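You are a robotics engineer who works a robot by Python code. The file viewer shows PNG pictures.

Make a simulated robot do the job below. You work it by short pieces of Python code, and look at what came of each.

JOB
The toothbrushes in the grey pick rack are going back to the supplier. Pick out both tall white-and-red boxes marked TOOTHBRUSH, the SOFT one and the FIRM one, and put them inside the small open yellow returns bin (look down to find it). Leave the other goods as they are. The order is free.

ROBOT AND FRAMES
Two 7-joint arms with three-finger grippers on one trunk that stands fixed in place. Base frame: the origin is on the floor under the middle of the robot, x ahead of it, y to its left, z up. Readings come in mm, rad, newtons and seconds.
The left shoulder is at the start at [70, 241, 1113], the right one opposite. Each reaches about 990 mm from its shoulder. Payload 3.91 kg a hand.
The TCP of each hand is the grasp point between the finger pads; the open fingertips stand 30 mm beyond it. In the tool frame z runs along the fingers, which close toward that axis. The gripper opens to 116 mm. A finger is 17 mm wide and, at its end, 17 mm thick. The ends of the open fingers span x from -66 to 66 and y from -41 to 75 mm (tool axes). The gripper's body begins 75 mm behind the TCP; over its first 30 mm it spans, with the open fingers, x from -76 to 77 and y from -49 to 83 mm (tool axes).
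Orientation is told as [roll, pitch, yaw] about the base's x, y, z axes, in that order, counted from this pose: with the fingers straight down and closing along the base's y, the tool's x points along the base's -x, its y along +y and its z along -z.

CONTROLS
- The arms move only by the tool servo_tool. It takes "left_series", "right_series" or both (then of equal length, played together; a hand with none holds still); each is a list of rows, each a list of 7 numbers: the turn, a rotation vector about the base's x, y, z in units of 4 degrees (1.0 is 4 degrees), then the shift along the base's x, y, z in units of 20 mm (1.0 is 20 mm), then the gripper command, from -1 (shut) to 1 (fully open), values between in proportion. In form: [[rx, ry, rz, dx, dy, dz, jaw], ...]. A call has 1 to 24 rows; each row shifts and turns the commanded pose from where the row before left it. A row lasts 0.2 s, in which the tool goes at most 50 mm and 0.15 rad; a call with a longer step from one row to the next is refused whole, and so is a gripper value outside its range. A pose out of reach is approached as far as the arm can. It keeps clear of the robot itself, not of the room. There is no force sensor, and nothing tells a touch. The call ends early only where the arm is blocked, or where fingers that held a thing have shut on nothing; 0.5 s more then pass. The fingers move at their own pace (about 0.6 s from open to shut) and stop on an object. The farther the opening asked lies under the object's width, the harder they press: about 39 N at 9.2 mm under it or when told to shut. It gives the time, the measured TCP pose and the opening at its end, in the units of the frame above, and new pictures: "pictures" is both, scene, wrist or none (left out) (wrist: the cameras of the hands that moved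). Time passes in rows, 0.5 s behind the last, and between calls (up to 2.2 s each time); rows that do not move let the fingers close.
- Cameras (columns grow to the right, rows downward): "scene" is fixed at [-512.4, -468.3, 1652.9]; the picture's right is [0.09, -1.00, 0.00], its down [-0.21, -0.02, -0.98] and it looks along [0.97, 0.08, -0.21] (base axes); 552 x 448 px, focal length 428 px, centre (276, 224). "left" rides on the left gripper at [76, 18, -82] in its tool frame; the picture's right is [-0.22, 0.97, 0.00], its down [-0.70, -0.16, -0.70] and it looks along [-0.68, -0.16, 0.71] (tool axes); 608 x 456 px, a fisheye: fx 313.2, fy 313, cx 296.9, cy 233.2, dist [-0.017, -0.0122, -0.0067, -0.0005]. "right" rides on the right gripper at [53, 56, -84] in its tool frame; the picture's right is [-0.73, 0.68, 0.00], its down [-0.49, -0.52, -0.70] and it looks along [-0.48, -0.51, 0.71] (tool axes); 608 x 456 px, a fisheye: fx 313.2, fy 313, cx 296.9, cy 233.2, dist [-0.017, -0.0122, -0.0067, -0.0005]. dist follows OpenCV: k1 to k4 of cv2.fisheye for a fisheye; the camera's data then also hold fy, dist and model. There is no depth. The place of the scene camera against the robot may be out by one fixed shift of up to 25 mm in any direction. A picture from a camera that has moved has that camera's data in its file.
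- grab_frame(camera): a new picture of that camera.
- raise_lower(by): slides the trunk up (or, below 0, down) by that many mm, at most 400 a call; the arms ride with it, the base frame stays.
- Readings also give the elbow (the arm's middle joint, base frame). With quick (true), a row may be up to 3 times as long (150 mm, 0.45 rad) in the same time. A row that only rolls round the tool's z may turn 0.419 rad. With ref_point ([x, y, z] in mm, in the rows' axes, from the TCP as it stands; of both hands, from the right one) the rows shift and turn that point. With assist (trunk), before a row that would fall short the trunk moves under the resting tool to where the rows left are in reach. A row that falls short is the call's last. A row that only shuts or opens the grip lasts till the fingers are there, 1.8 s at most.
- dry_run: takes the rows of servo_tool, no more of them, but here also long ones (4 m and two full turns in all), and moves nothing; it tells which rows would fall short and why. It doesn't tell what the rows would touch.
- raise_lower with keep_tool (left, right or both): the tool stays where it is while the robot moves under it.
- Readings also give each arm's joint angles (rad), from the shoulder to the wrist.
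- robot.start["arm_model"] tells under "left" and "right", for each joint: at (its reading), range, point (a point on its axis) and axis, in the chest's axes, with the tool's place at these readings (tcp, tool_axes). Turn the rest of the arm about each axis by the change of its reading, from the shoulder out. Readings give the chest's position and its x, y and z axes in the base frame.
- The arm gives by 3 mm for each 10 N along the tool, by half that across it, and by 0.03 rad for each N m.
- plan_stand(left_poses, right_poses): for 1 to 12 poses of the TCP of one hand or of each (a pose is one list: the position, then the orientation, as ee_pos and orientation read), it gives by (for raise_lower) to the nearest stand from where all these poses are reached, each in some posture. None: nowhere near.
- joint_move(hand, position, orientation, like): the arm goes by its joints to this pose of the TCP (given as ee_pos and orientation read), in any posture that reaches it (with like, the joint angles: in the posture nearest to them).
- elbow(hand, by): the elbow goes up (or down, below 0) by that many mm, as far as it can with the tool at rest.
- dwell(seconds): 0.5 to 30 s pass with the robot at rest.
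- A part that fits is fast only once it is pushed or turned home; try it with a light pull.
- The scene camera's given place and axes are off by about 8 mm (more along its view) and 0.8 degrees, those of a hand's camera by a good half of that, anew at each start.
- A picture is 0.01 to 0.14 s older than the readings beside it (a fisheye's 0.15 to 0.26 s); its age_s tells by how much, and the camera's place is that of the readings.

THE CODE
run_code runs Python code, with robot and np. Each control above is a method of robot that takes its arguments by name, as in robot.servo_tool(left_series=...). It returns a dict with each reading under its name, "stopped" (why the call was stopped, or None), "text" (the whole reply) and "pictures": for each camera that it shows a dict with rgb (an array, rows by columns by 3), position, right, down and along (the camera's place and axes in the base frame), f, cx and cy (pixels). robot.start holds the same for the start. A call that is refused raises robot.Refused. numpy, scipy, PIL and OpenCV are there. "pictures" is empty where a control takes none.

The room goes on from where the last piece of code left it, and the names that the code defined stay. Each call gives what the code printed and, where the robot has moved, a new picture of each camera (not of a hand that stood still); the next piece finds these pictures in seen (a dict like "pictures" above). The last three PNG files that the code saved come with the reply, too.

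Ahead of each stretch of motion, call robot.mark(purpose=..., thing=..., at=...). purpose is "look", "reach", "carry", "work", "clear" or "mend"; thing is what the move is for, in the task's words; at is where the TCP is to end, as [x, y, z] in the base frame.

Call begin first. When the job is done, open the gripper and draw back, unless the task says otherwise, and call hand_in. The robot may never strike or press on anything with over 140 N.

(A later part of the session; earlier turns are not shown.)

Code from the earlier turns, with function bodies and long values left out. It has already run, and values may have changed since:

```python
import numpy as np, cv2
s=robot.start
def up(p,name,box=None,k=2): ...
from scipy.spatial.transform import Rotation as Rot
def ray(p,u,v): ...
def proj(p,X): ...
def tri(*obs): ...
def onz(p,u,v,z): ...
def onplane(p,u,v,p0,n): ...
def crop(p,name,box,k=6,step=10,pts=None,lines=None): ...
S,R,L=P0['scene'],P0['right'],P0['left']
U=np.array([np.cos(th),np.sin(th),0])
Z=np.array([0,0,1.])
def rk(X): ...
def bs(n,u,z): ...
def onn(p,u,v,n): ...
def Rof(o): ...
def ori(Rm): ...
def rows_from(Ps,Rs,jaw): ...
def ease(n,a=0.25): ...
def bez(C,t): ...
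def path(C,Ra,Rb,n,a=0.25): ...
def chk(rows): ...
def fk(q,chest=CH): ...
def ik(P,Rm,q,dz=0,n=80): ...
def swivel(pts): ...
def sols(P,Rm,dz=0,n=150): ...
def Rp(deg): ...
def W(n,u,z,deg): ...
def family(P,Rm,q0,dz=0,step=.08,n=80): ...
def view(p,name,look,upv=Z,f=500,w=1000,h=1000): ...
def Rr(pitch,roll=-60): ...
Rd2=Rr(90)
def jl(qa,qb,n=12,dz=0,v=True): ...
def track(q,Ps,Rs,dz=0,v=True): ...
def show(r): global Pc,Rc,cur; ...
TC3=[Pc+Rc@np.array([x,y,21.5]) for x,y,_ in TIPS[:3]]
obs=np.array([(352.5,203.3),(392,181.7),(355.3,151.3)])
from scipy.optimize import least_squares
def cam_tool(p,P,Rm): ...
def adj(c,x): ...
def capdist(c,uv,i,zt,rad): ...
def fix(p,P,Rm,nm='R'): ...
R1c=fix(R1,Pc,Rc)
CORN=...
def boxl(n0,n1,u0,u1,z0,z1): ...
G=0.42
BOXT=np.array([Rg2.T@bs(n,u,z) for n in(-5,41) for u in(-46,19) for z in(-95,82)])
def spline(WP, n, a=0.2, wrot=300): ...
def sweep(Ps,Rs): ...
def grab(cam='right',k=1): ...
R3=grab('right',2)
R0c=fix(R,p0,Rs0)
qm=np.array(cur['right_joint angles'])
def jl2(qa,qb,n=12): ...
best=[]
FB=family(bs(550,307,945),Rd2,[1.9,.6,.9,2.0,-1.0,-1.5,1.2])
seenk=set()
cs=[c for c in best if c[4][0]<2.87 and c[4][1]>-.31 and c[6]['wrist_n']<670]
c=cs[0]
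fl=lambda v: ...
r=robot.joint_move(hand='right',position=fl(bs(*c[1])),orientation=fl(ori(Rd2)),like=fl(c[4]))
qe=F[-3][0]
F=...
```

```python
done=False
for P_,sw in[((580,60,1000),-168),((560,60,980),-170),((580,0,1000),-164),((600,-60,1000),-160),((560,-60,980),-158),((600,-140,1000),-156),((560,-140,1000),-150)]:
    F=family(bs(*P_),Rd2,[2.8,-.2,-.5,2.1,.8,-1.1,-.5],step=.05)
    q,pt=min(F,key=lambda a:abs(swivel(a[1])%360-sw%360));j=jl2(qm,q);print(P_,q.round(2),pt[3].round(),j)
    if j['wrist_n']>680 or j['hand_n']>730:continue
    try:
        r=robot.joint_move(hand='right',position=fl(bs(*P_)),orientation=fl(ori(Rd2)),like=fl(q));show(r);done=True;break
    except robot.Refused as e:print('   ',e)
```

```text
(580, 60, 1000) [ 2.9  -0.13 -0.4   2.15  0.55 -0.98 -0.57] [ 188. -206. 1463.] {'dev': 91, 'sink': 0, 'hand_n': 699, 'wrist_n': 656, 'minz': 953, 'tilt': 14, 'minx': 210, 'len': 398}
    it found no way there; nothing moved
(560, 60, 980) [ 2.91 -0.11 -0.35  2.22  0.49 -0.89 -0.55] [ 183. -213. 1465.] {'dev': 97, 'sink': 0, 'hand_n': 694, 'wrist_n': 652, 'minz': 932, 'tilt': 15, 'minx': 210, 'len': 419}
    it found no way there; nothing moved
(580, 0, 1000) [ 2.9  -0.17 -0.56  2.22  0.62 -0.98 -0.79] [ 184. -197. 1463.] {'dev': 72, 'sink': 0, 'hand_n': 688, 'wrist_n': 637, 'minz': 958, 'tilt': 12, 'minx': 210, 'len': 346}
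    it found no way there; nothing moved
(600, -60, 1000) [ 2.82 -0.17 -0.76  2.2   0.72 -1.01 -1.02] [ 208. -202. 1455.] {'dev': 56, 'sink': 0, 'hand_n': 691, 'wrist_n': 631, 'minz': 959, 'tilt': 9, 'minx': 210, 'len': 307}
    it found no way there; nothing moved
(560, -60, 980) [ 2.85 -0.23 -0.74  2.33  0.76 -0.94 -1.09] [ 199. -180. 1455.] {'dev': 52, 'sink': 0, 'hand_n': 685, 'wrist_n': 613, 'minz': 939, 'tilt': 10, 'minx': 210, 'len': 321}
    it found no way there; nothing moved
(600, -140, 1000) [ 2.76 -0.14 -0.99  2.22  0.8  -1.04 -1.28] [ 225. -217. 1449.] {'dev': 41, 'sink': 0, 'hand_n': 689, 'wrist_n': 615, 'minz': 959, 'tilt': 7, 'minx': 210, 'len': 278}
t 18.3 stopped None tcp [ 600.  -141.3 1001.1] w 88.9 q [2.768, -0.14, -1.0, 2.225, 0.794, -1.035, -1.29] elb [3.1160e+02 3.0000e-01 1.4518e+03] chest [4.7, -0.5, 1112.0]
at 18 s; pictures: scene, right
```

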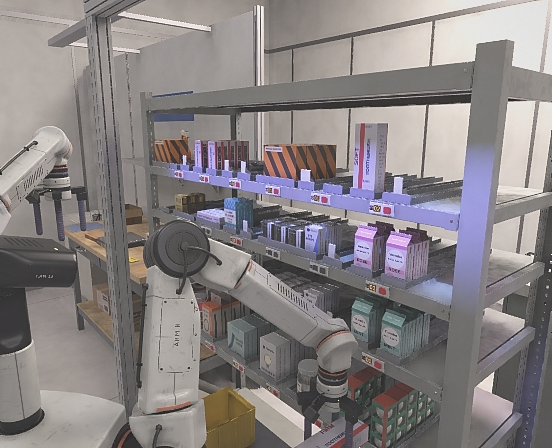

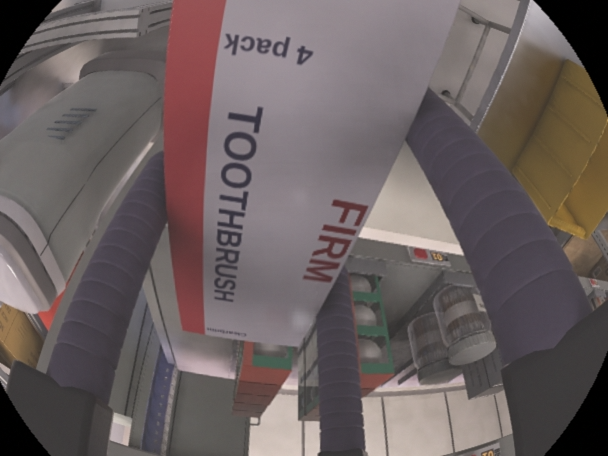

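```python
R4=grab('right',2)
qm=np.array(cur['right_joint angles']);a=rk(Pc)
for via in[(620,100,970),(570,100,970),(520,100,950)]:
    Ps,Rs=path([Pc,bs(*via),bs(550,307,920)],Rc,Rd2,13,.2)
    d=robot.dry_run(right_series=rows_from(Ps+[bs(554,307,830),bs(554,307,745)],Rs+[Rd2]*2,G));print(via,d['text'])
track(qm,Ps,Rs)
for z_ in(920,960):
  FB=family(bs(550,307,z_),Rd2,[1.9,.6,.9,2.0,-1.0,-1.5,1.2])
  for q,pt in FB[:30:3]:print(z_,q.round(2),round(swivel(pt)),jl2(qm,q))
```

```text
(620, 100, 970) every row is in reach
(570, 100, 970) every row is in reach
(520, 100, 950) every row is in reach
[ 600. -141. 1001.] [ 2.76 -0.14 -1.    2.22  0.8  -1.04 -1.28] el [3.12e+02 1.00e+00 1.45e+03] -157
[ 597. -132.  999.] [ 2.76 -0.15 -0.98  2.23  0.81 -1.04 -1.27] el [ 308.    6. 1449.] -156
[ 589. -106.  994.] [ 2.76 -0.2  -0.92  2.26  0.84 -1.03 -1.24] el [ 297.   20. 1446.] -155
[576. -62. 985.] [ 2.76 -0.27 -0.82  2.29  0.89 -1.02 -1.17] el [ 278.   41. 1441.] -153
[566. -18. 976.] [ 2.75 -0.34 -0.71  2.29  0.95 -1.02 -1.09] el [ 260.   60. 1433.] -151
[557.  26. 967.] [ 2.75 -0.38 -0.6   2.28  0.99 -1.01 -1.  ] el [ 247.   74. 1426.] -149
[550.  70. 959.] [ 2.76 -0.38 -0.47  2.24  0.96 -0.98 -0.87] el [ 243.   74. 1426.] -151
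[545. 113. 951.] [ 2.75 -0.38 -0.37  2.19  0.94 -0.96 -0.75] el [ 244.   79. 1423.] -152
[543. 155. 944.] [ 2.73 -0.38 -0.29  2.11  0.91 -0.95 -0.63] el [ 248.   87. 1418.] -154
[542. 197. 937.] [ 2.69 -0.38 -0.23  2.03  0.88 -0.95 -0.52] el [ 256.   97. 1410.] -155
[543. 238. 930.] [ 2.64 -0.38 -0.18  1.93  0.85 -0.97 -0.41] el [ 266.  108. 1399.] -156
[546. 276. 924.] [ 2.58 -0.38 -0.15  1.82  0.81 -0.99 -0.31] el [ 277.  120. 1387.] -157
[549. 299. 921.] [ 2.54 -0.38 -0.14  1.75  0.8  -1.01 -0.26] el [ 284.  128. 1378.] -158
[550. 307. 920.] [ 2.52 -0.38 -0.14  1.73  0.79 -1.02 -0.24] el [ 287.  131. 1375.] -158
920 [ 2.52 -0.36 -0.12  1.73  0.76 -1.01 -0.22] -159 {'dev': 74, 'sink': 0, 'hand_n': 733, 'wrist_n': 637, 'minz': 879, 'tilt': 5, 'minx': 226, 'len': 491}
920 [ 2.53 -0.27 -0.04  1.73  0.58 -0.96 -0.12] -166 {'dev': 68, 'sink': 0, 'hand_n': 729, 'wrist_n': 639, 'minz': 879, 'tilt': 5, 'minx': 226, 'len': 487}
920 [ 2.53 -0.17  0.04  1.73  0.41 -0.94 -0.01] -173 {'dev': 63, 'sink': 0, 'hand_n': 724, 'wrist_n': 640, 'minz': 879, 'tilt': 6, 'minx': 226, 'len': 483}
920 [ 2.53 -0.08  0.11  1.73  0.24 -0.93  0.11] 180 {'dev': 60, 'sink': 1, 'hand_n': 719, 'wrist_n': 642, 'minz': 878, 'tilt': 7, 'minx': 226, 'len': 481}
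920 [ 2.51  0.01  0.19  1.73  0.08 -0.94  0.24] 173 {'dev': 58, 'sink': 6, 'hand_n': 712, 'wrist_n': 643, 'minz': 870, 'tilt': 9, 'minx': 226, 'len': 479}
920 [ 2.49  0.11  0.27  1.73 -0.08 -0.96  0.37] 166 {'dev': 59, 'sink': 14, 'hand_n': 704, 'wrist_n': 643, 'minz': 858, 'tilt': 12, 'minx': 226, 'len': 480}
920 [ 2.46  0.2   0.35  1.73 -0.23 -1.01  0.5 ] 159 {'dev': 63, 'sink': 25, 'hand_n': 695, 'wrist_n': 643, 'minz': 844, 'tilt': 15, 'minx': 226, 'len': 483}
920 [ 2.42  0.29  0.45  1.73 -0.36 -1.07  0.62] 151 {'dev': 71, 'sink': 36, 'hand_n': 685, 'wrist_n': 642, 'minz': 828, 'tilt': 18, 'minx': 226, 'len': 488}
920 [ 2.36  0.39  0.55  1.73 -0.48 -1.15  0.74] 143 {'dev': 83, 'sink': 48, 'hand_n': 680, 'wrist_n': 641, 'minz': 811, 'tilt': 21, 'minx': 226, 'len': 498}
920 [ 2.3   0.48  0.67  1.73 -0.59 -1.25  0.85] 135 {'dev': 97, 'sink': 60, 'hand_n': 680, 'wrist_n': 639, 'minz': 795, 'tilt': 25, 'minx': 226, 'len': 512}
960 [ 2.59 -0.36 -0.12  1.71  0.76 -1.1  -0.18] -158 {'dev': 71, 'sink': 0, 'hand_n': 730, 'wrist_n': 636, 'minz': 919, 'tilt': 4, 'minx': 226, 'len': 484}
960 [ 2.6  -0.26 -0.04  1.71  0.6  -1.06 -0.08] -166 {'dev': 66, 'sink': 0, 'hand_n': 726, 'wrist_n': 638, 'minz': 919, 'tilt': 4, 'minx': 226, 'len': 480}
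960 [ 2.6  -0.16  0.04  1.71  0.43 -1.03  0.03] -173 {'dev': 61, 'sink': 1, 'hand_n': 721, 'wrist_n': 640, 'minz': 917, 'tilt': 5, 'minx': 226, 'len': 476}
960 [ 2.59 -0.07  0.12  1.71  0.26 -1.02  0.15] 179 {'dev': 58, 'sink': 8, 'hand_n': 716, 'wrist_n': 642, 'minz': 909, 'tilt': 6, 'minx': 226, 'len': 474}
960 [ 2.57  0.03  0.2   1.71  0.1  -1.03  0.28] 172 {'dev': 57, 'sink': 18, 'hand_n': 709, 'wrist_n': 643, 'minz': 895, 'tilt': 9, 'minx': 226, 'len': 473}
960 [ 2.55  0.13  0.29  1.71 -0.05 -1.06  0.4 ] 165 {'dev': 60, 'sink': 30, 'hand_n': 701, 'wrist_n': 643, 'minz': 879, 'tilt': 11, 'minx': 226, 'len': 475}
960 [ 2.51  0.23  0.38  1.71 -0.19 -1.11  0.53] 157 {'dev': 66, 'sink': 43, 'hand_n': 691, 'wrist_n': 643, 'minz': 862, 'tilt': 15, 'minx': 226, 'len': 479}
960 [ 2.47  0.32  0.48  1.71 -0.32 -1.18  0.65] 149 {'dev': 75, 'sink': 56, 'hand_n': 683, 'wrist_n': 643, 'minz': 845, 'tilt': 18, 'minx': 226, 'len': 487}
960 [ 2.41  0.41  0.59  1.71 -0.44 -1.26  0.77] 141 {'dev': 88, 'sink': 69, 'hand_n': 680, 'wrist_n': 641, 'minz': 826, 'tilt': 22, 'minx': 226, 'len': 498}
960 [ 2.34  0.5   0.71  1.71 -0.53 -1.35  0.88] 133 {'dev': 104, 'sink': 82, 'hand_n': 680, 'wrist_n': 639, 'minz': 809, 'tilt': 26, 'minx': 226, 'len': 514}
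at 18 s; pictures: scene
```

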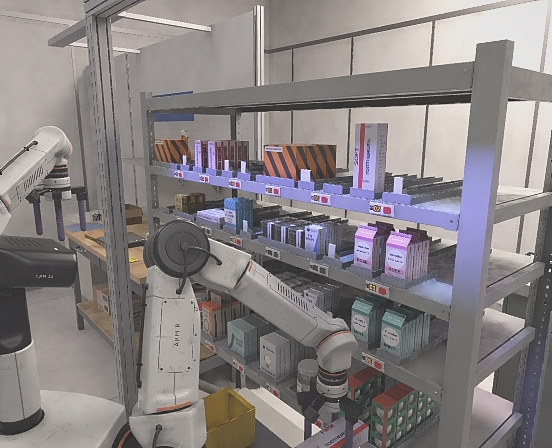

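```python
FB=family(bs(550,307,930),Rd2,[1.9,.6,.9,2.0,-1.0,-1.5,1.2])
q,pt=min(FB,key=lambda a:abs(swivel(a[1])%360-181));print(q.round(2),jl2(qm,q))
try:
    r=robot.joint_move(hand='right',position=fl(bs(550,307,930)),orientation=fl(ori(Rd2)),like=fl(q));show(r)
    R5=grab('right',2);L5=grab('left',2);S5=grab('scene',1);P5,Rm5=Pc.copy(),Rc.copy()
    BIN=boxl(437,668,222,366,703,829)
    crop(R5,'a.png',(0,0,608,456),k=2.2,step=20,lines=BIN)
    crop(L5,'b.png',(40,0,240,150),k=6,lines=BIN)
except robot.Refused as e:print(e)
```

```text
[ 2.54 -0.08  0.11  1.72  0.26 -0.95  0.11] {'dev': 59, 'sink': 1, 'hand_n': 718, 'wrist_n': 642, 'minz': 887, 'tilt': 7, 'minx': 226, 'len': 479}
t 22.6 stopped None tcp [549.8 307.  929.7] w 88.9 q [2.557, -0.077, 0.113, 1.742, 0.253, -0.944, 0.117] elb [ 363.7   63.9 1403.3] chest [4.1, 0.6, 1112.7]
at 23 s; pictures: scene, right, a.png, b.png
```

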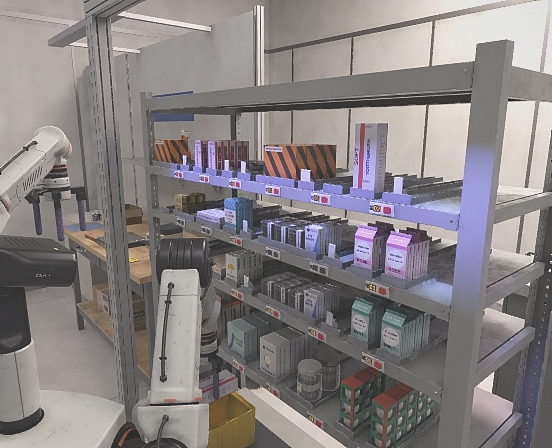

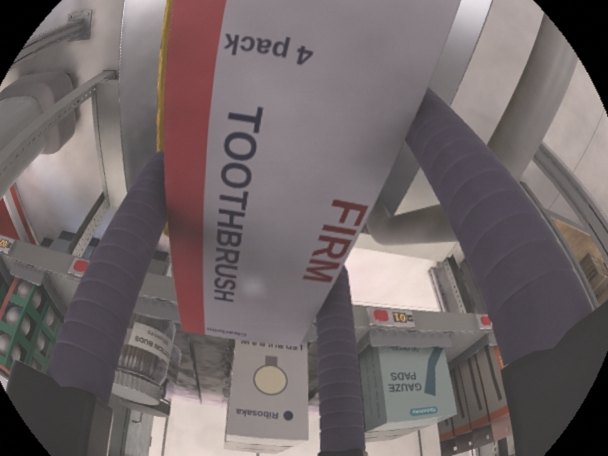

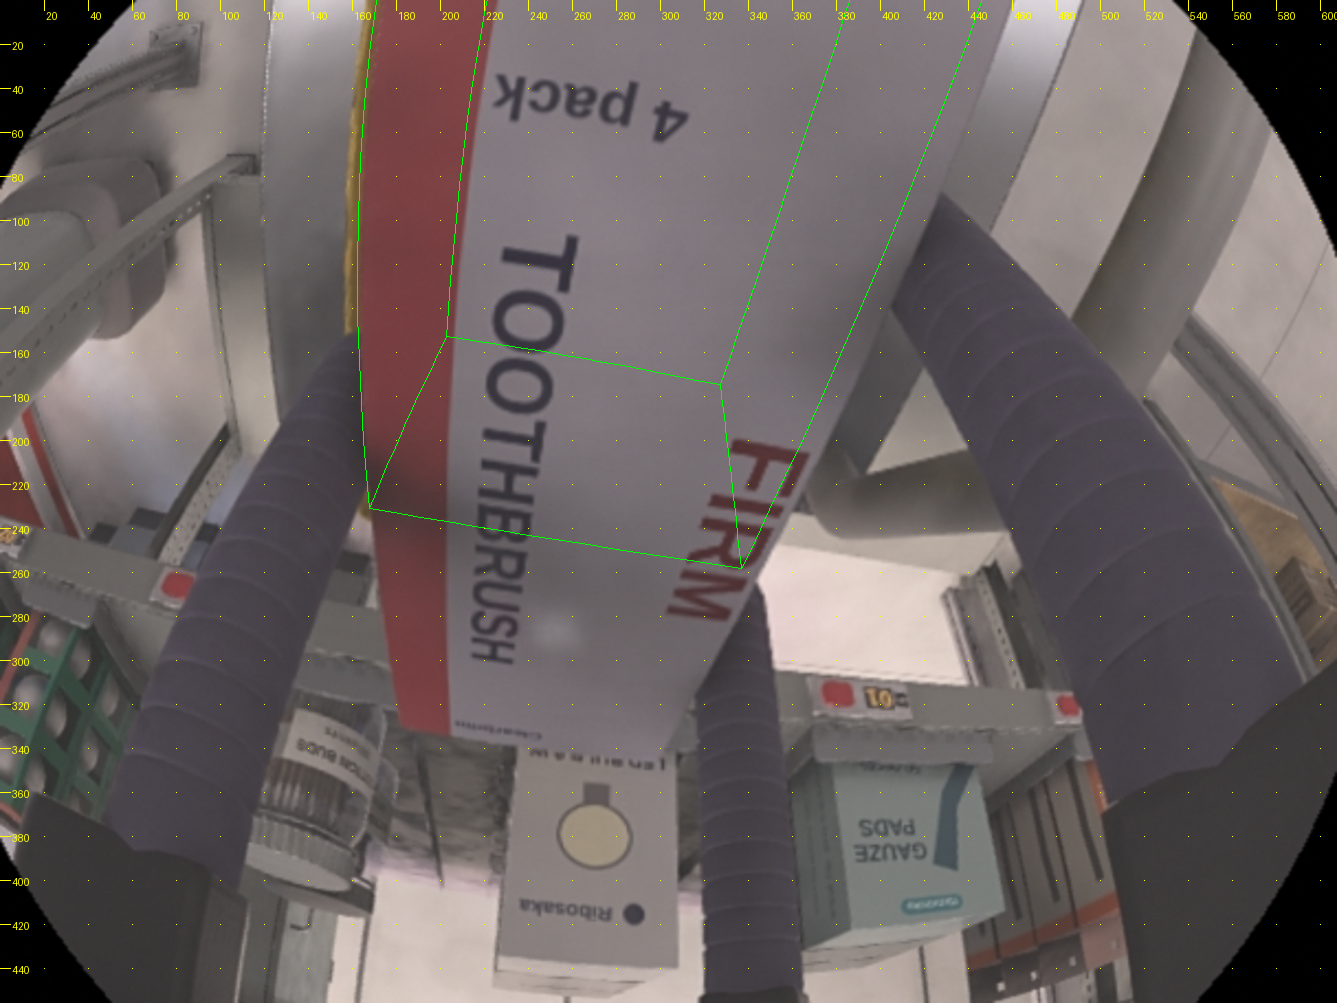

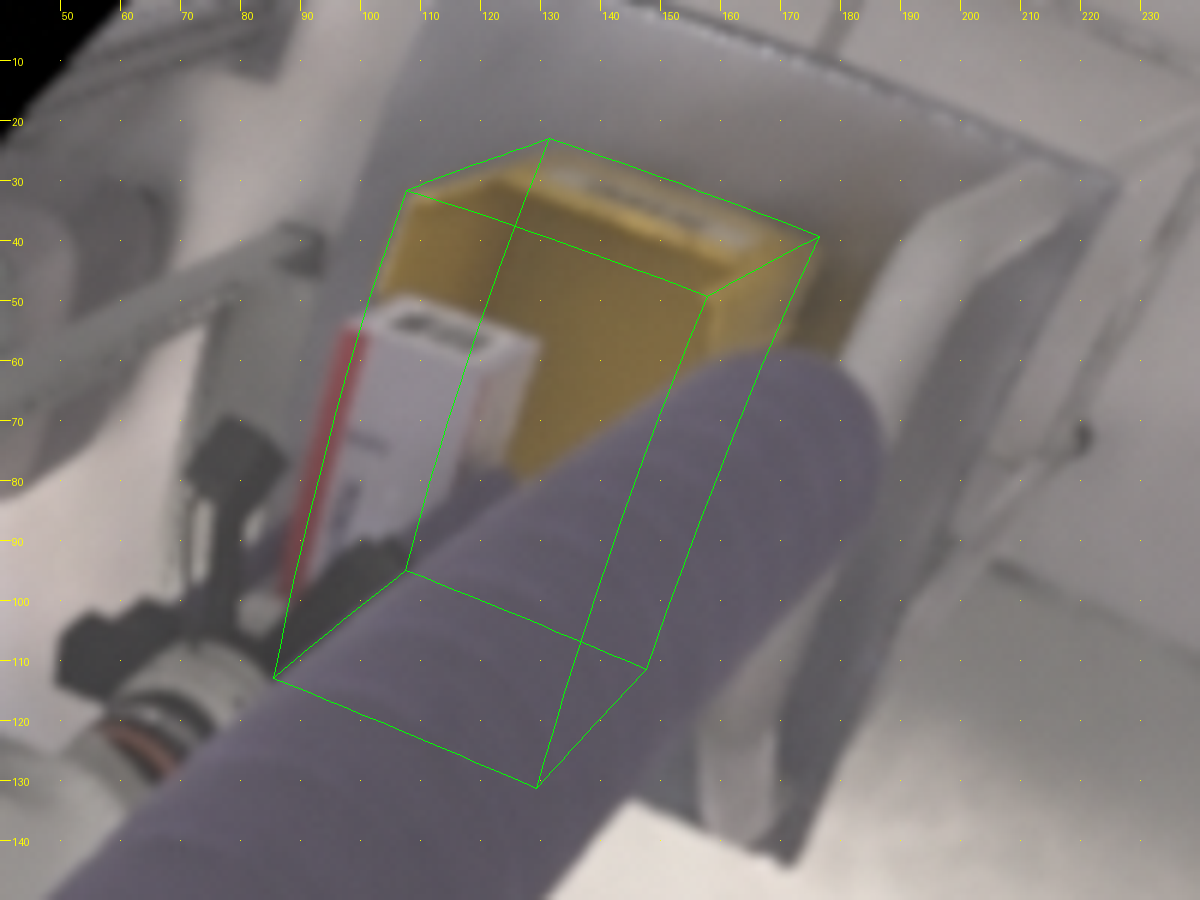

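```python
crop(R4,'a.png',(400,20,608,290),k=4.5)
crop(R5,'b.png',(60,0,200,290),k=4.5)
crop(S5,'c.png',(190,350,280,448),k=10,lines=[(P5+Rm5@BOXT[i],P5+Rm5@BOXT[j]) for i in range(8) for j in range(i) if bin(i^j).count('1')==1])
```

```text
at 23 s; pictures: a.png, b.png, c.png
```

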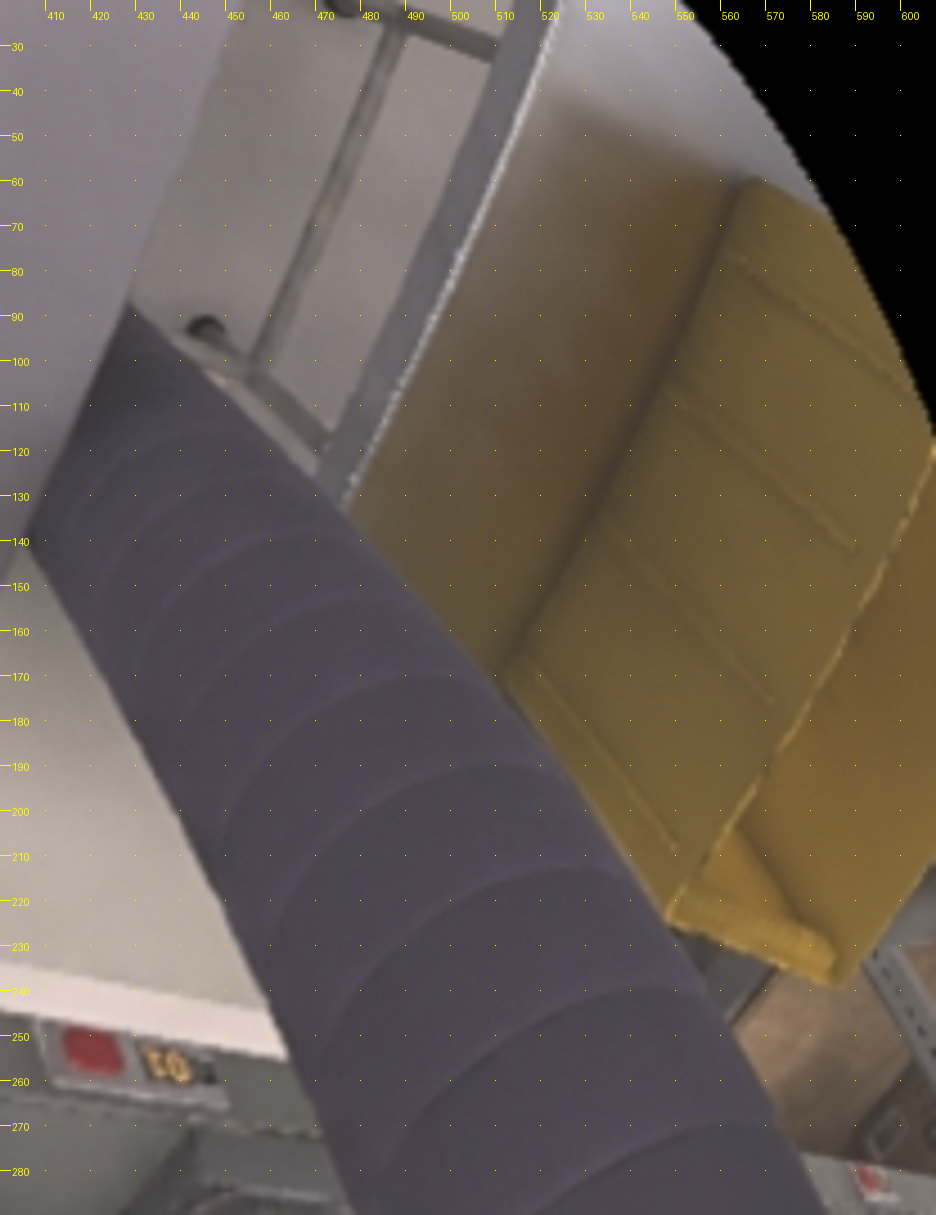

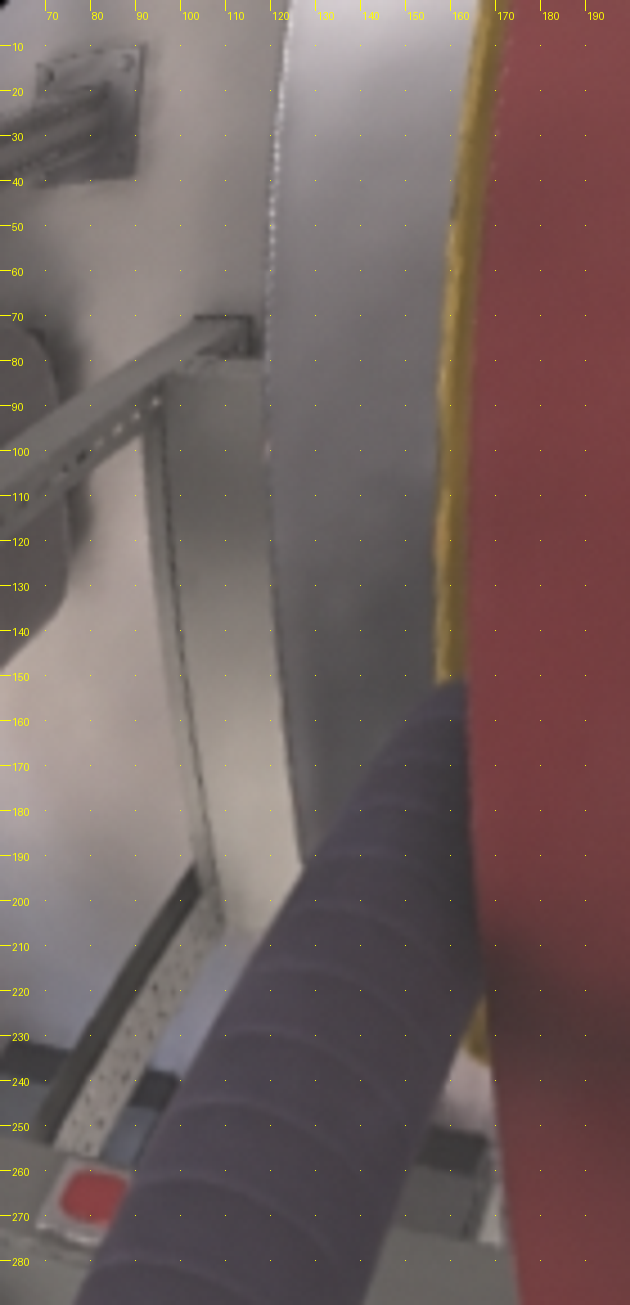

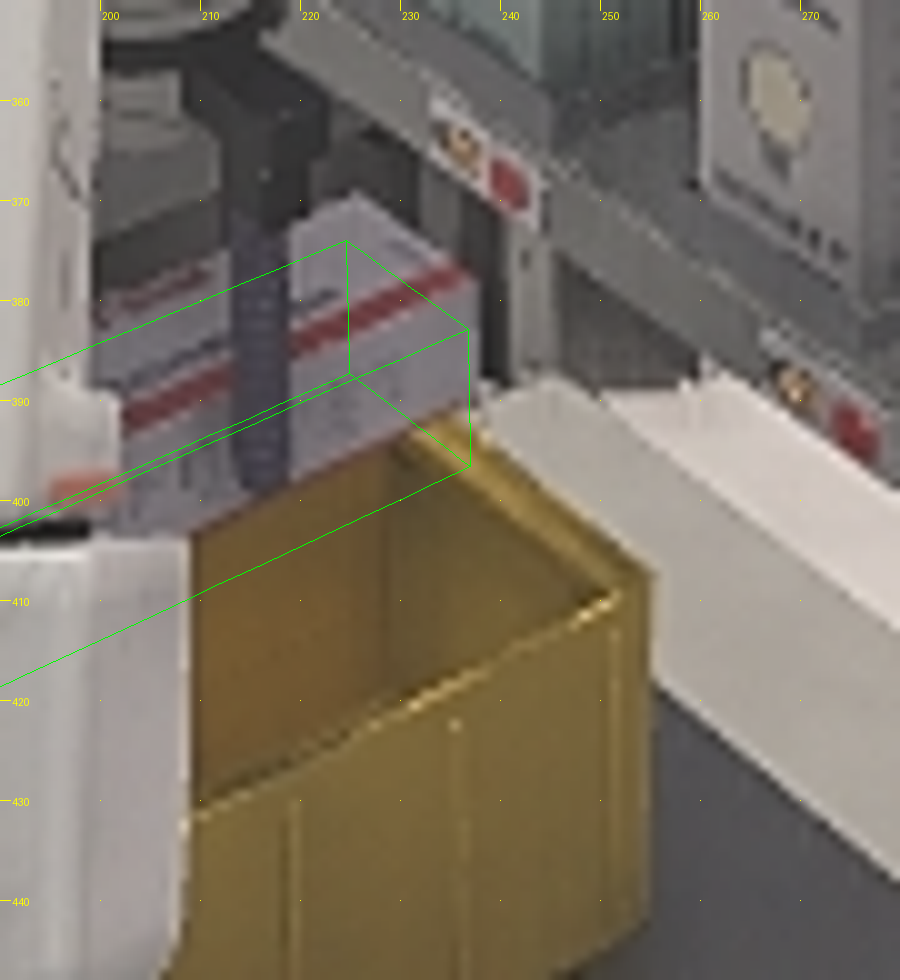

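```python
views={'S':S,'L':fix(L,np.array(s['left_ee_pos']),Rof(s['left_orientation']),'L'),'R0':R0c,'R1':R1c,'R3':R3,'R4':R4,'R5':R5}
vn=list(views)
def camadj(c,x): # in camera axes
    M=np.stack([c['right'],c['down'],c['along']],1);M2=M@Rot.from_rotvec(x[3:]).as_matrix()
    return dict(c,position=np.array(c['position'])+M@x[:3],right=M2[:,0],down=M2[:,1],along=M2[:,2])
binobs={(0,0,1):{'R3':(520,40.5),'L':(108.5,32.5)},(0,1,1):{'R3':(562,75),'L':(159.5,48)},(0,0,0):{'R3':(487.5,28.5),'L':(133.5,24.3),'R4':(565.5,58.5)},(0,1,0):{'L':(177.5,40.5)},
(1,0,1):{'R3':(476.5,135),'S':(255.3,407.7),'R0':(553,98),'R4':(547.5,223.5),'R5':(162.5,235)},(1,1,1):{'R3':(518.5,160),'S':(228.5,386),'R0':(587,111),'R4':(587,239.5)},(1,0,0):{'R3':(452,107),'S':(254.7,442),'R0':(525,77.5),'R4':(511,171)}}
free=[{'S':(241,368.5),'L':(159,177),'R0':(586.5,151),'R5':(380.5,315.5),'R4':(593.5,282.5)},{'S':(318.3,423.5),'L':(52,129.5),'R5':(81,266),'R4':(420.5,253.3)},{'S':(239.5,295.7),'L':(121,252.5)},{'R0':(404,123.5),'L':(13.5,112.5)},
{'S':(264,346.5),'L':(103,193.7),'R5':(288,415.5)},{'S':(378,365),'R0':(462,221),'R3':(272,425)},{'S':(320.7,336.2),'R3':(423,274.5)},{'S':(382.3,290),'R0':(520,366)},{'L':(220.8,204),'R5':(485.5,321)}]+[{'S':a,'R1':b} for _,a,b in CORN[:7]]
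boxobs={(1,0,1):{'S':(237.3,377.7),'R5':(181.5,331)},(1,1,1):{'S':(225.3,369),'R5':(300.5,346.5)},(1,0,0):{'S':(237.5,390.3)},(0,0,1):{'L':(97,54)},(0,1,1):{'L':(121,61.5)},(0,1,0):{'L':(130.3,56.3)},(0,0,0):{'L':(106,48.5)}}
def binpt(b,k):
    c=bs(b[0],b[1],0);Q=Rot.from_rotvec(Z*b[6]).as_matrix();return c+Q@bs((k[0]-.5)*b[2],(k[1]-.5)*b[3],0)+Z*(b[4]+(b[5]-b[4])*k[2])
def unpack(x):
    cams={};i=6
    for v in vn:
        c=views[v]
        if v[0]=='R':c=camadj(c,x[:6])
        cams[v]=camadj(c,x[i:i+6]);i+=6
    return cams,x[i:i+7],x[i+7:i+13],x[i+13:].reshape(-1,3)
def f(x):
    cams,b,h,X=unpack(x);e=[x[:3]/1.5,x[3:6]/.005]
    for i,v in enumerate(vn):
        sg={'S':(18,.014),'L':(3,.008)}.get(v,(.8,.002));e+=[x[6+6*i:9+6*i]/sg[0],x[9+6*i:12+6*i]/sg[1]]
    for k,o in binobs.items():
        for v,uv in o.items():e.append((proj(cams[v],binpt(b,k))-uv)/.8)
    for uv in[(166,0),(159.7,50),(156.7,100),(156.5,150)]:
        Y=onz(cams['R5'],*uv,b[5]);A,B=binpt(b,(0,0,1)),binpt(b,(1,0,1));e.append([np.cross(Y-A,(B-A)/np.linalg.norm(B-A))[2]/.7])
    for k,o in boxobs.items():
        for v,uv in o.items():e.append((proj(cams[v],P5+bs(h[k[0]],h[2+k[1]],h[4+k[2]]))-uv)/1.)
    e.append((h-[-94,81,-46,18.7,-40,4])/np.array([3,1.5,1,1,3,1.5]))
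    for Y,o in zip(X,free):
        for v,uv in o.items():e.append((proj(cams[v],Y)-uv)/.7)
    for Y,uv in zip(TC3,obs):e.append((proj(cams['S'],Y)-uv)/.8)
    return np.concatenate([np.ravel(a) for a in e])
x0=np.r_[np.zeros(6+6*len(vn)),552,292,230,144,703,829,0,-94,81,-46,19,-40,4,np.ravel([tri(*[(views[v],*uv) for v,uv in o.items()])[0] for o in free])]
o=least_squares(f,x0,x_scale='jac',loss='soft_l1');cams,b,h,X=unpack(o.x)
sd=np.sqrt(np.diag(np.linalg.inv(o.jac.T@o.jac)));i=6+6*len(vn)
np.set_printoptions(suppress=True,linewidth=160)
print('rms',o.fun.std(),np.abs(o.fun).max());print('bin',b.round(3),sd[i:i+7].round(3));print('box',h.round(1));print(o.x[:i].reshape(-1,6).round(3))
BIN=[(binpt(b,a),binpt(b,c)) for a in np.ndindex(2,2,2) for c in np.ndindex(2,2,2) if a<c and sum(abs(np.array(a)-c))==1]
print('lip inner',rk(onz(cams['R3'],517,153,b[5])),rk(onz(cams['R4'],583,229,b[5])),[tri((cams['R3'],517,153),(cams['R4'],583,229),(cams['S'],228.5,392))],'floor corner',rk(onz(cams['R3'],494.5,131,b[4]+3)))
crop(cams['R3'],'a.png',(430,10,608,180),k=6,lines=BIN);crop(cams['S'],'b.png',(170,370,280,448),k=9,lines=BIN)
```

```text
rms 17.412293710884196 243.86492507247354
bin [552.637 293.076 226.484 144.126 714.427 837.08   -0.008] [1.784 1.252 1.667 1.682 2.295 1.784 0.005]
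box [-94.7  80.8 -45.5  18.6 -38.4   3.4]
[[ -0.221   0.39   -1.635   0.002   0.003   0.001]
 [  3.218 -21.491  -9.59   -0.012  -0.     -0.004]
 [ -0.783   0.808   2.364   0.001  -0.008  -0.002]
 [ -0.029   0.199  -0.312   0.001   0.001  -0.001]
 [  0.154   0.032  -0.178  -0.      0.     -0.   ]
 [  0.183  -0.322   0.254  -0.     -0.      0.002]
 [ -0.359  -0.13    0.15    0.001  -0.005  -0.001]
 [ -0.035   0.336  -0.251  -0.002   0.001   0.001]]
lip inner [657.8 345.9 837.1] [650.6 324.3 837.1] [(array([ 725. , -206.3,  820. ]), [1.9, 2.0, 1.7])] floor corner [664.4 358.7 717.4]
at 23 s; pictures: a.png, b.png
```

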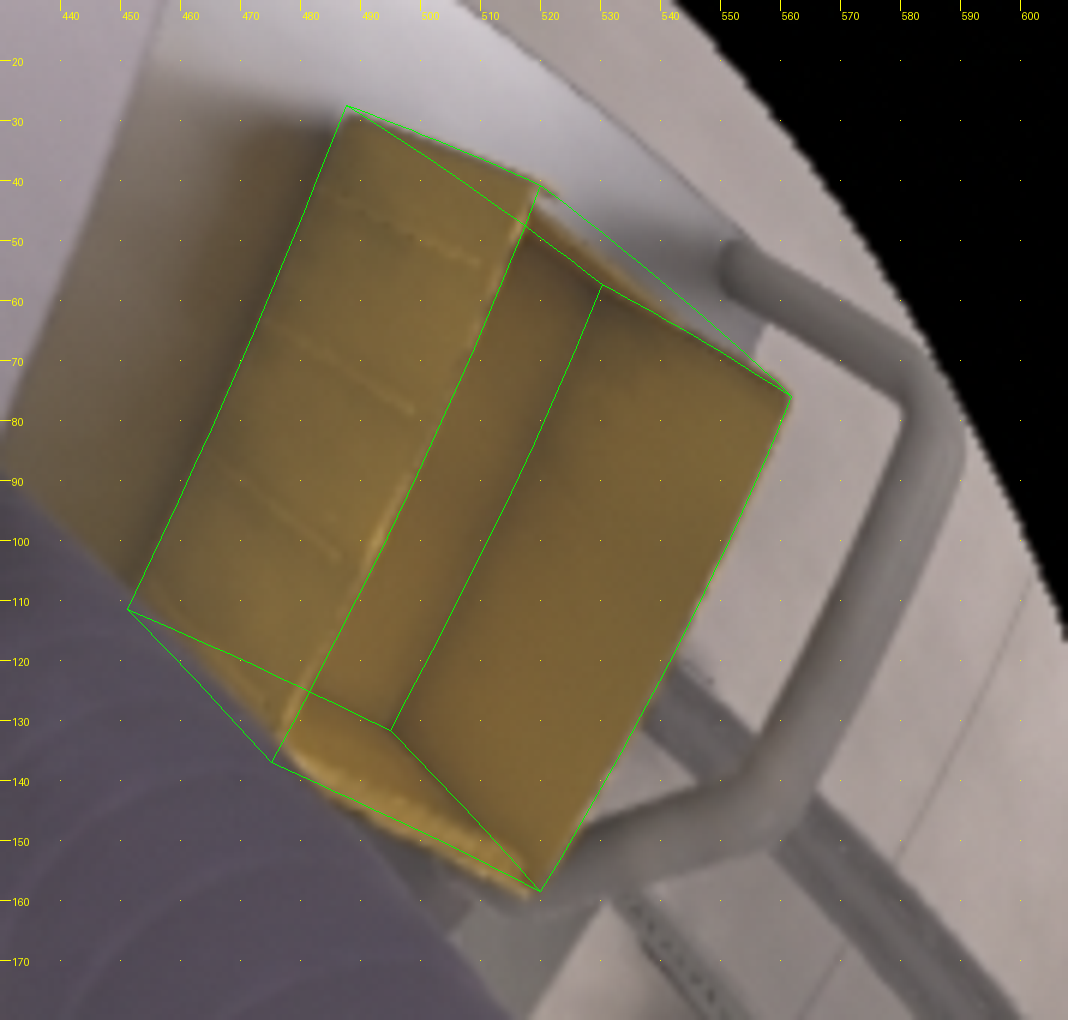

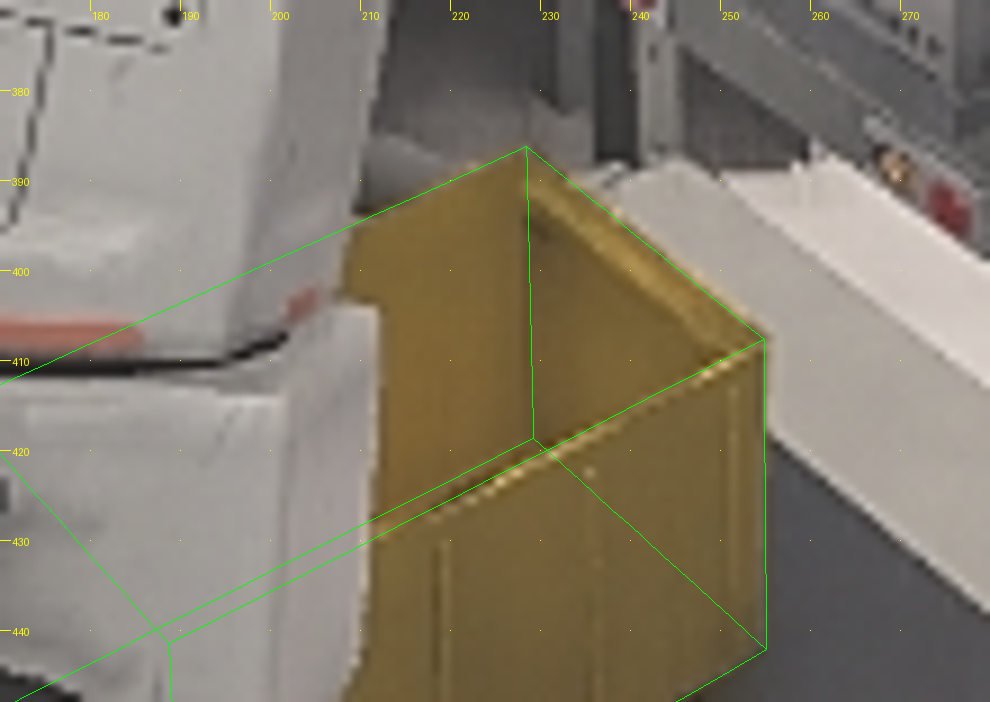

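```python
for Y,ob in zip(X,free[:9]):print(rk(Y),{v:(proj(cams[v],Y)-uv).round(1).tolist() for v,uv in ob.items()})
free[3]['R4']=free[1].pop('R4')
binobs[(1,0,0)].pop('R3');binobs[(1,0,0)].pop('R4')
o=least_squares(f,o.x,x_scale='jac',loss='soft_l1');cams,b,h,X=unpack(o.x)
print('rms',o.fun.std(),np.abs(o.fun).max());print('bin',b.round(3));print('box',h.round(1))
for k,ob in binobs.items():print(k,{v:(proj(cams[v],binpt(b,k))-uv).round(1).tolist() for v,uv in ob.items()})
print('bottom edge',[rk(onplane(cams[v],*uv,(b[1]-b[3]/2)*U,U)) for v,uv in[('R3',(470,70)),('R3',(455,100)),('R4',(548,102)),('R4',(520,156)),('R0',(530,40))]])
print('front wall top',onn(cams['L'],143,37.3,b[0]-b[2]/2))
print('cart edge',rk(tri((cams['R5'],119,80),(cams['R4'],505,70))[0]))
for z in(705,712,719):print(z,rk(onz(cams['R5'],119,80,z)),rk(onz(cams['R4'],505,70,z)),rk(onz(cams['R0'],497.5,40,z)),rk(onz(cams['L'],80,105,z)))
```

```text
[794.7 472.1 803.7] {'S': [-0.1, -0.5], 'L': [-0.1, -0.4], 'R0': [0.2, -0.1], 'R5': [0.2, 0.6], 'R4': [-31.5, -5.3]}
[794.2  76.3 800.6] {'S': [-0.4, 0.4], 'L': [-0.2, 0.0], 'R5': [0.1, 0.0], 'R4': [-0.1, 0.2]}
[ 795.   474.1 1089. ] {'S': [0.0, -0.0], 'L': [0.0, -0.0]}
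[ 794.2 -124.9  798.1] {'R0': [0.0, 0.1], 'L': [-0.0, -0.2]}
[810.8 355.  933.5] {'S': [0.1, 0.3], 'L': [0.0, -0.0], 'R5': [0.0, 0.1]}
[ 779.1 -135.9 1102.9] {'S': [0.4, -0.6], 'R0': [0.1, 0.6], 'R3': [0.1, -170.7]}
[ 777.    57.9 1103. ] {'S': [0.3, -0.1], 'R3': [0.1, -0.1]}
[ 809.1 -111.7 1283.6] {'S': [-0.5, 0.1], 'R0': [-0.1, 0.1]}
[797.7 671.3 802.5] {'L': [0.1, -0.1], 'R5': [-0.0, 0.1]}
rms 19.54505999090774 243.27777196343908
bin [552.122 293.175 227.887 144.649 714.251 836.656  -0.007]
box [-95.3  80.7 -45.4  18.6 -38.6   3.3]
(0, 0, 1) {'R3': [-0.1, 0.6], 'L': [-0.3, -0.3]}
(0, 1, 1) {'R3': [-0.1, 1.4], 'L': [-0.4, 2.4]}
(0, 0, 0) {'R3': [0.0, -0.6], 'L': [-1.7, -0.8], 'R4': [0.8, -1.4]}
(0, 1, 0) {'L': [0.1, -0.2]}
(1, 0, 1) {'R3': [-1.6, 3.0], 'S': [-0.3, -0.0], 'R0': [0.7, -0.4], 'R4': [0.7, 0.3], 'R5': [0.1, -0.3]}
(1, 1, 1) {'R3': [1.4, -0.6], 'S': [0.1, 0.2], 'R0': [-0.7, -0.3], 'R4': [-0.6, 0.1]}
(1, 0, 0) {'S': [0.6, 0.1], 'R0': [-0.6, 0.3]}
bottom edge [array([551.9, 220.9, 712.4]), array([634.9, 220.9, 705.5]), array([527.4, 220.9, 713.9]), array([633.1, 220.9, 714.3]), array([558.7, 220.9, 713.1])]
front wall top [438.2 299.4 791.7]
cart edge [551.4 123.7 720.2]
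705 [585.8 119.6 705. ] [524.2 123.8 705. ] [589.3 123.3 705. ] [739.3 120.2 705. ]
712 [583.3 123.6 712. ] [524.3 118.4 712. ] [588.8 118.5 712. ] [734.6 124.2 712. ]
719 [580.8 127.5 719. ] [524.4 113.1 719. ] [588.3 113.7 719. ] [729.8 128.1 719. ]
at 23 s; pictures: none, as the robot has not moved
```

```python
free[1]['R4']=free[3].pop('R4');free[8]['R4']=free[0].pop('R4');free[7]['R3']=free[5].pop('R3')
o=least_squares(f,o.x,x_scale='jac',loss='soft_l1');cams,b,h,X=unpack(o.x)
print('rms',o.fun.std(),np.abs(o.fun).max());print('bin',b.round(3));print('box',h.round(1))
assert abs(b[0]-552)<3 and abs(b[1]-293)<3 and abs(b[4]-713.5)<3
tn,tu=b[0]+3.5,b[1]+14
Ps,Rs=path([Pc,bs(tn,tu,900),bs(tn,tu,850),bs(tn,tu,762)],Rc,Rd2,8,.3)
Ps+=[bs(tn,tu,757),bs(tn,tu,754)];Rs+=[Rd2]*2
rows=rows_from(Ps,Rs,G);chk(rows)
d=robot.dry_run(right_series=rows);print(d['text'])
if d['text'].startswith('every'):
    r=robot.servo_tool(right_series=rows);show(r);print(np.degrees(Rot.from_matrix(Rc@Rd2.T).as_rotvec()))
    R6=grab('right',2);L6=grab('left',2)
    crop(R6,'a.png',(0,0,608,456),k=2,step=20,lines=BIN);crop(L6,'b.png',(40,0,240,150),k=6)
```

```text
rms 0.622088615332832 3.2686899518712664
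bin [552.861 292.844 227.034 144.591 714.206 837.16   -0.008]
box [-94.7  80.7 -45.7  18.6 -38.5   3.7]
10 max step 37.664752459198205 max turn 0.0005109539101087709
every row is in reach
t 25.0 stopped None tcp [555.7 305.1 754.8] w 88.9 q [2.203, -0.099, 0.077, 1.677, 0.15, -0.6, 0.007] elb [ 420.2  125.5 1306.7] chest [4.5, 0.6, 1112.7]
[ 0.07061272 -0.0397425   0.25636797]
at 25 s; pictures: scene, right, a.png, b.png
```

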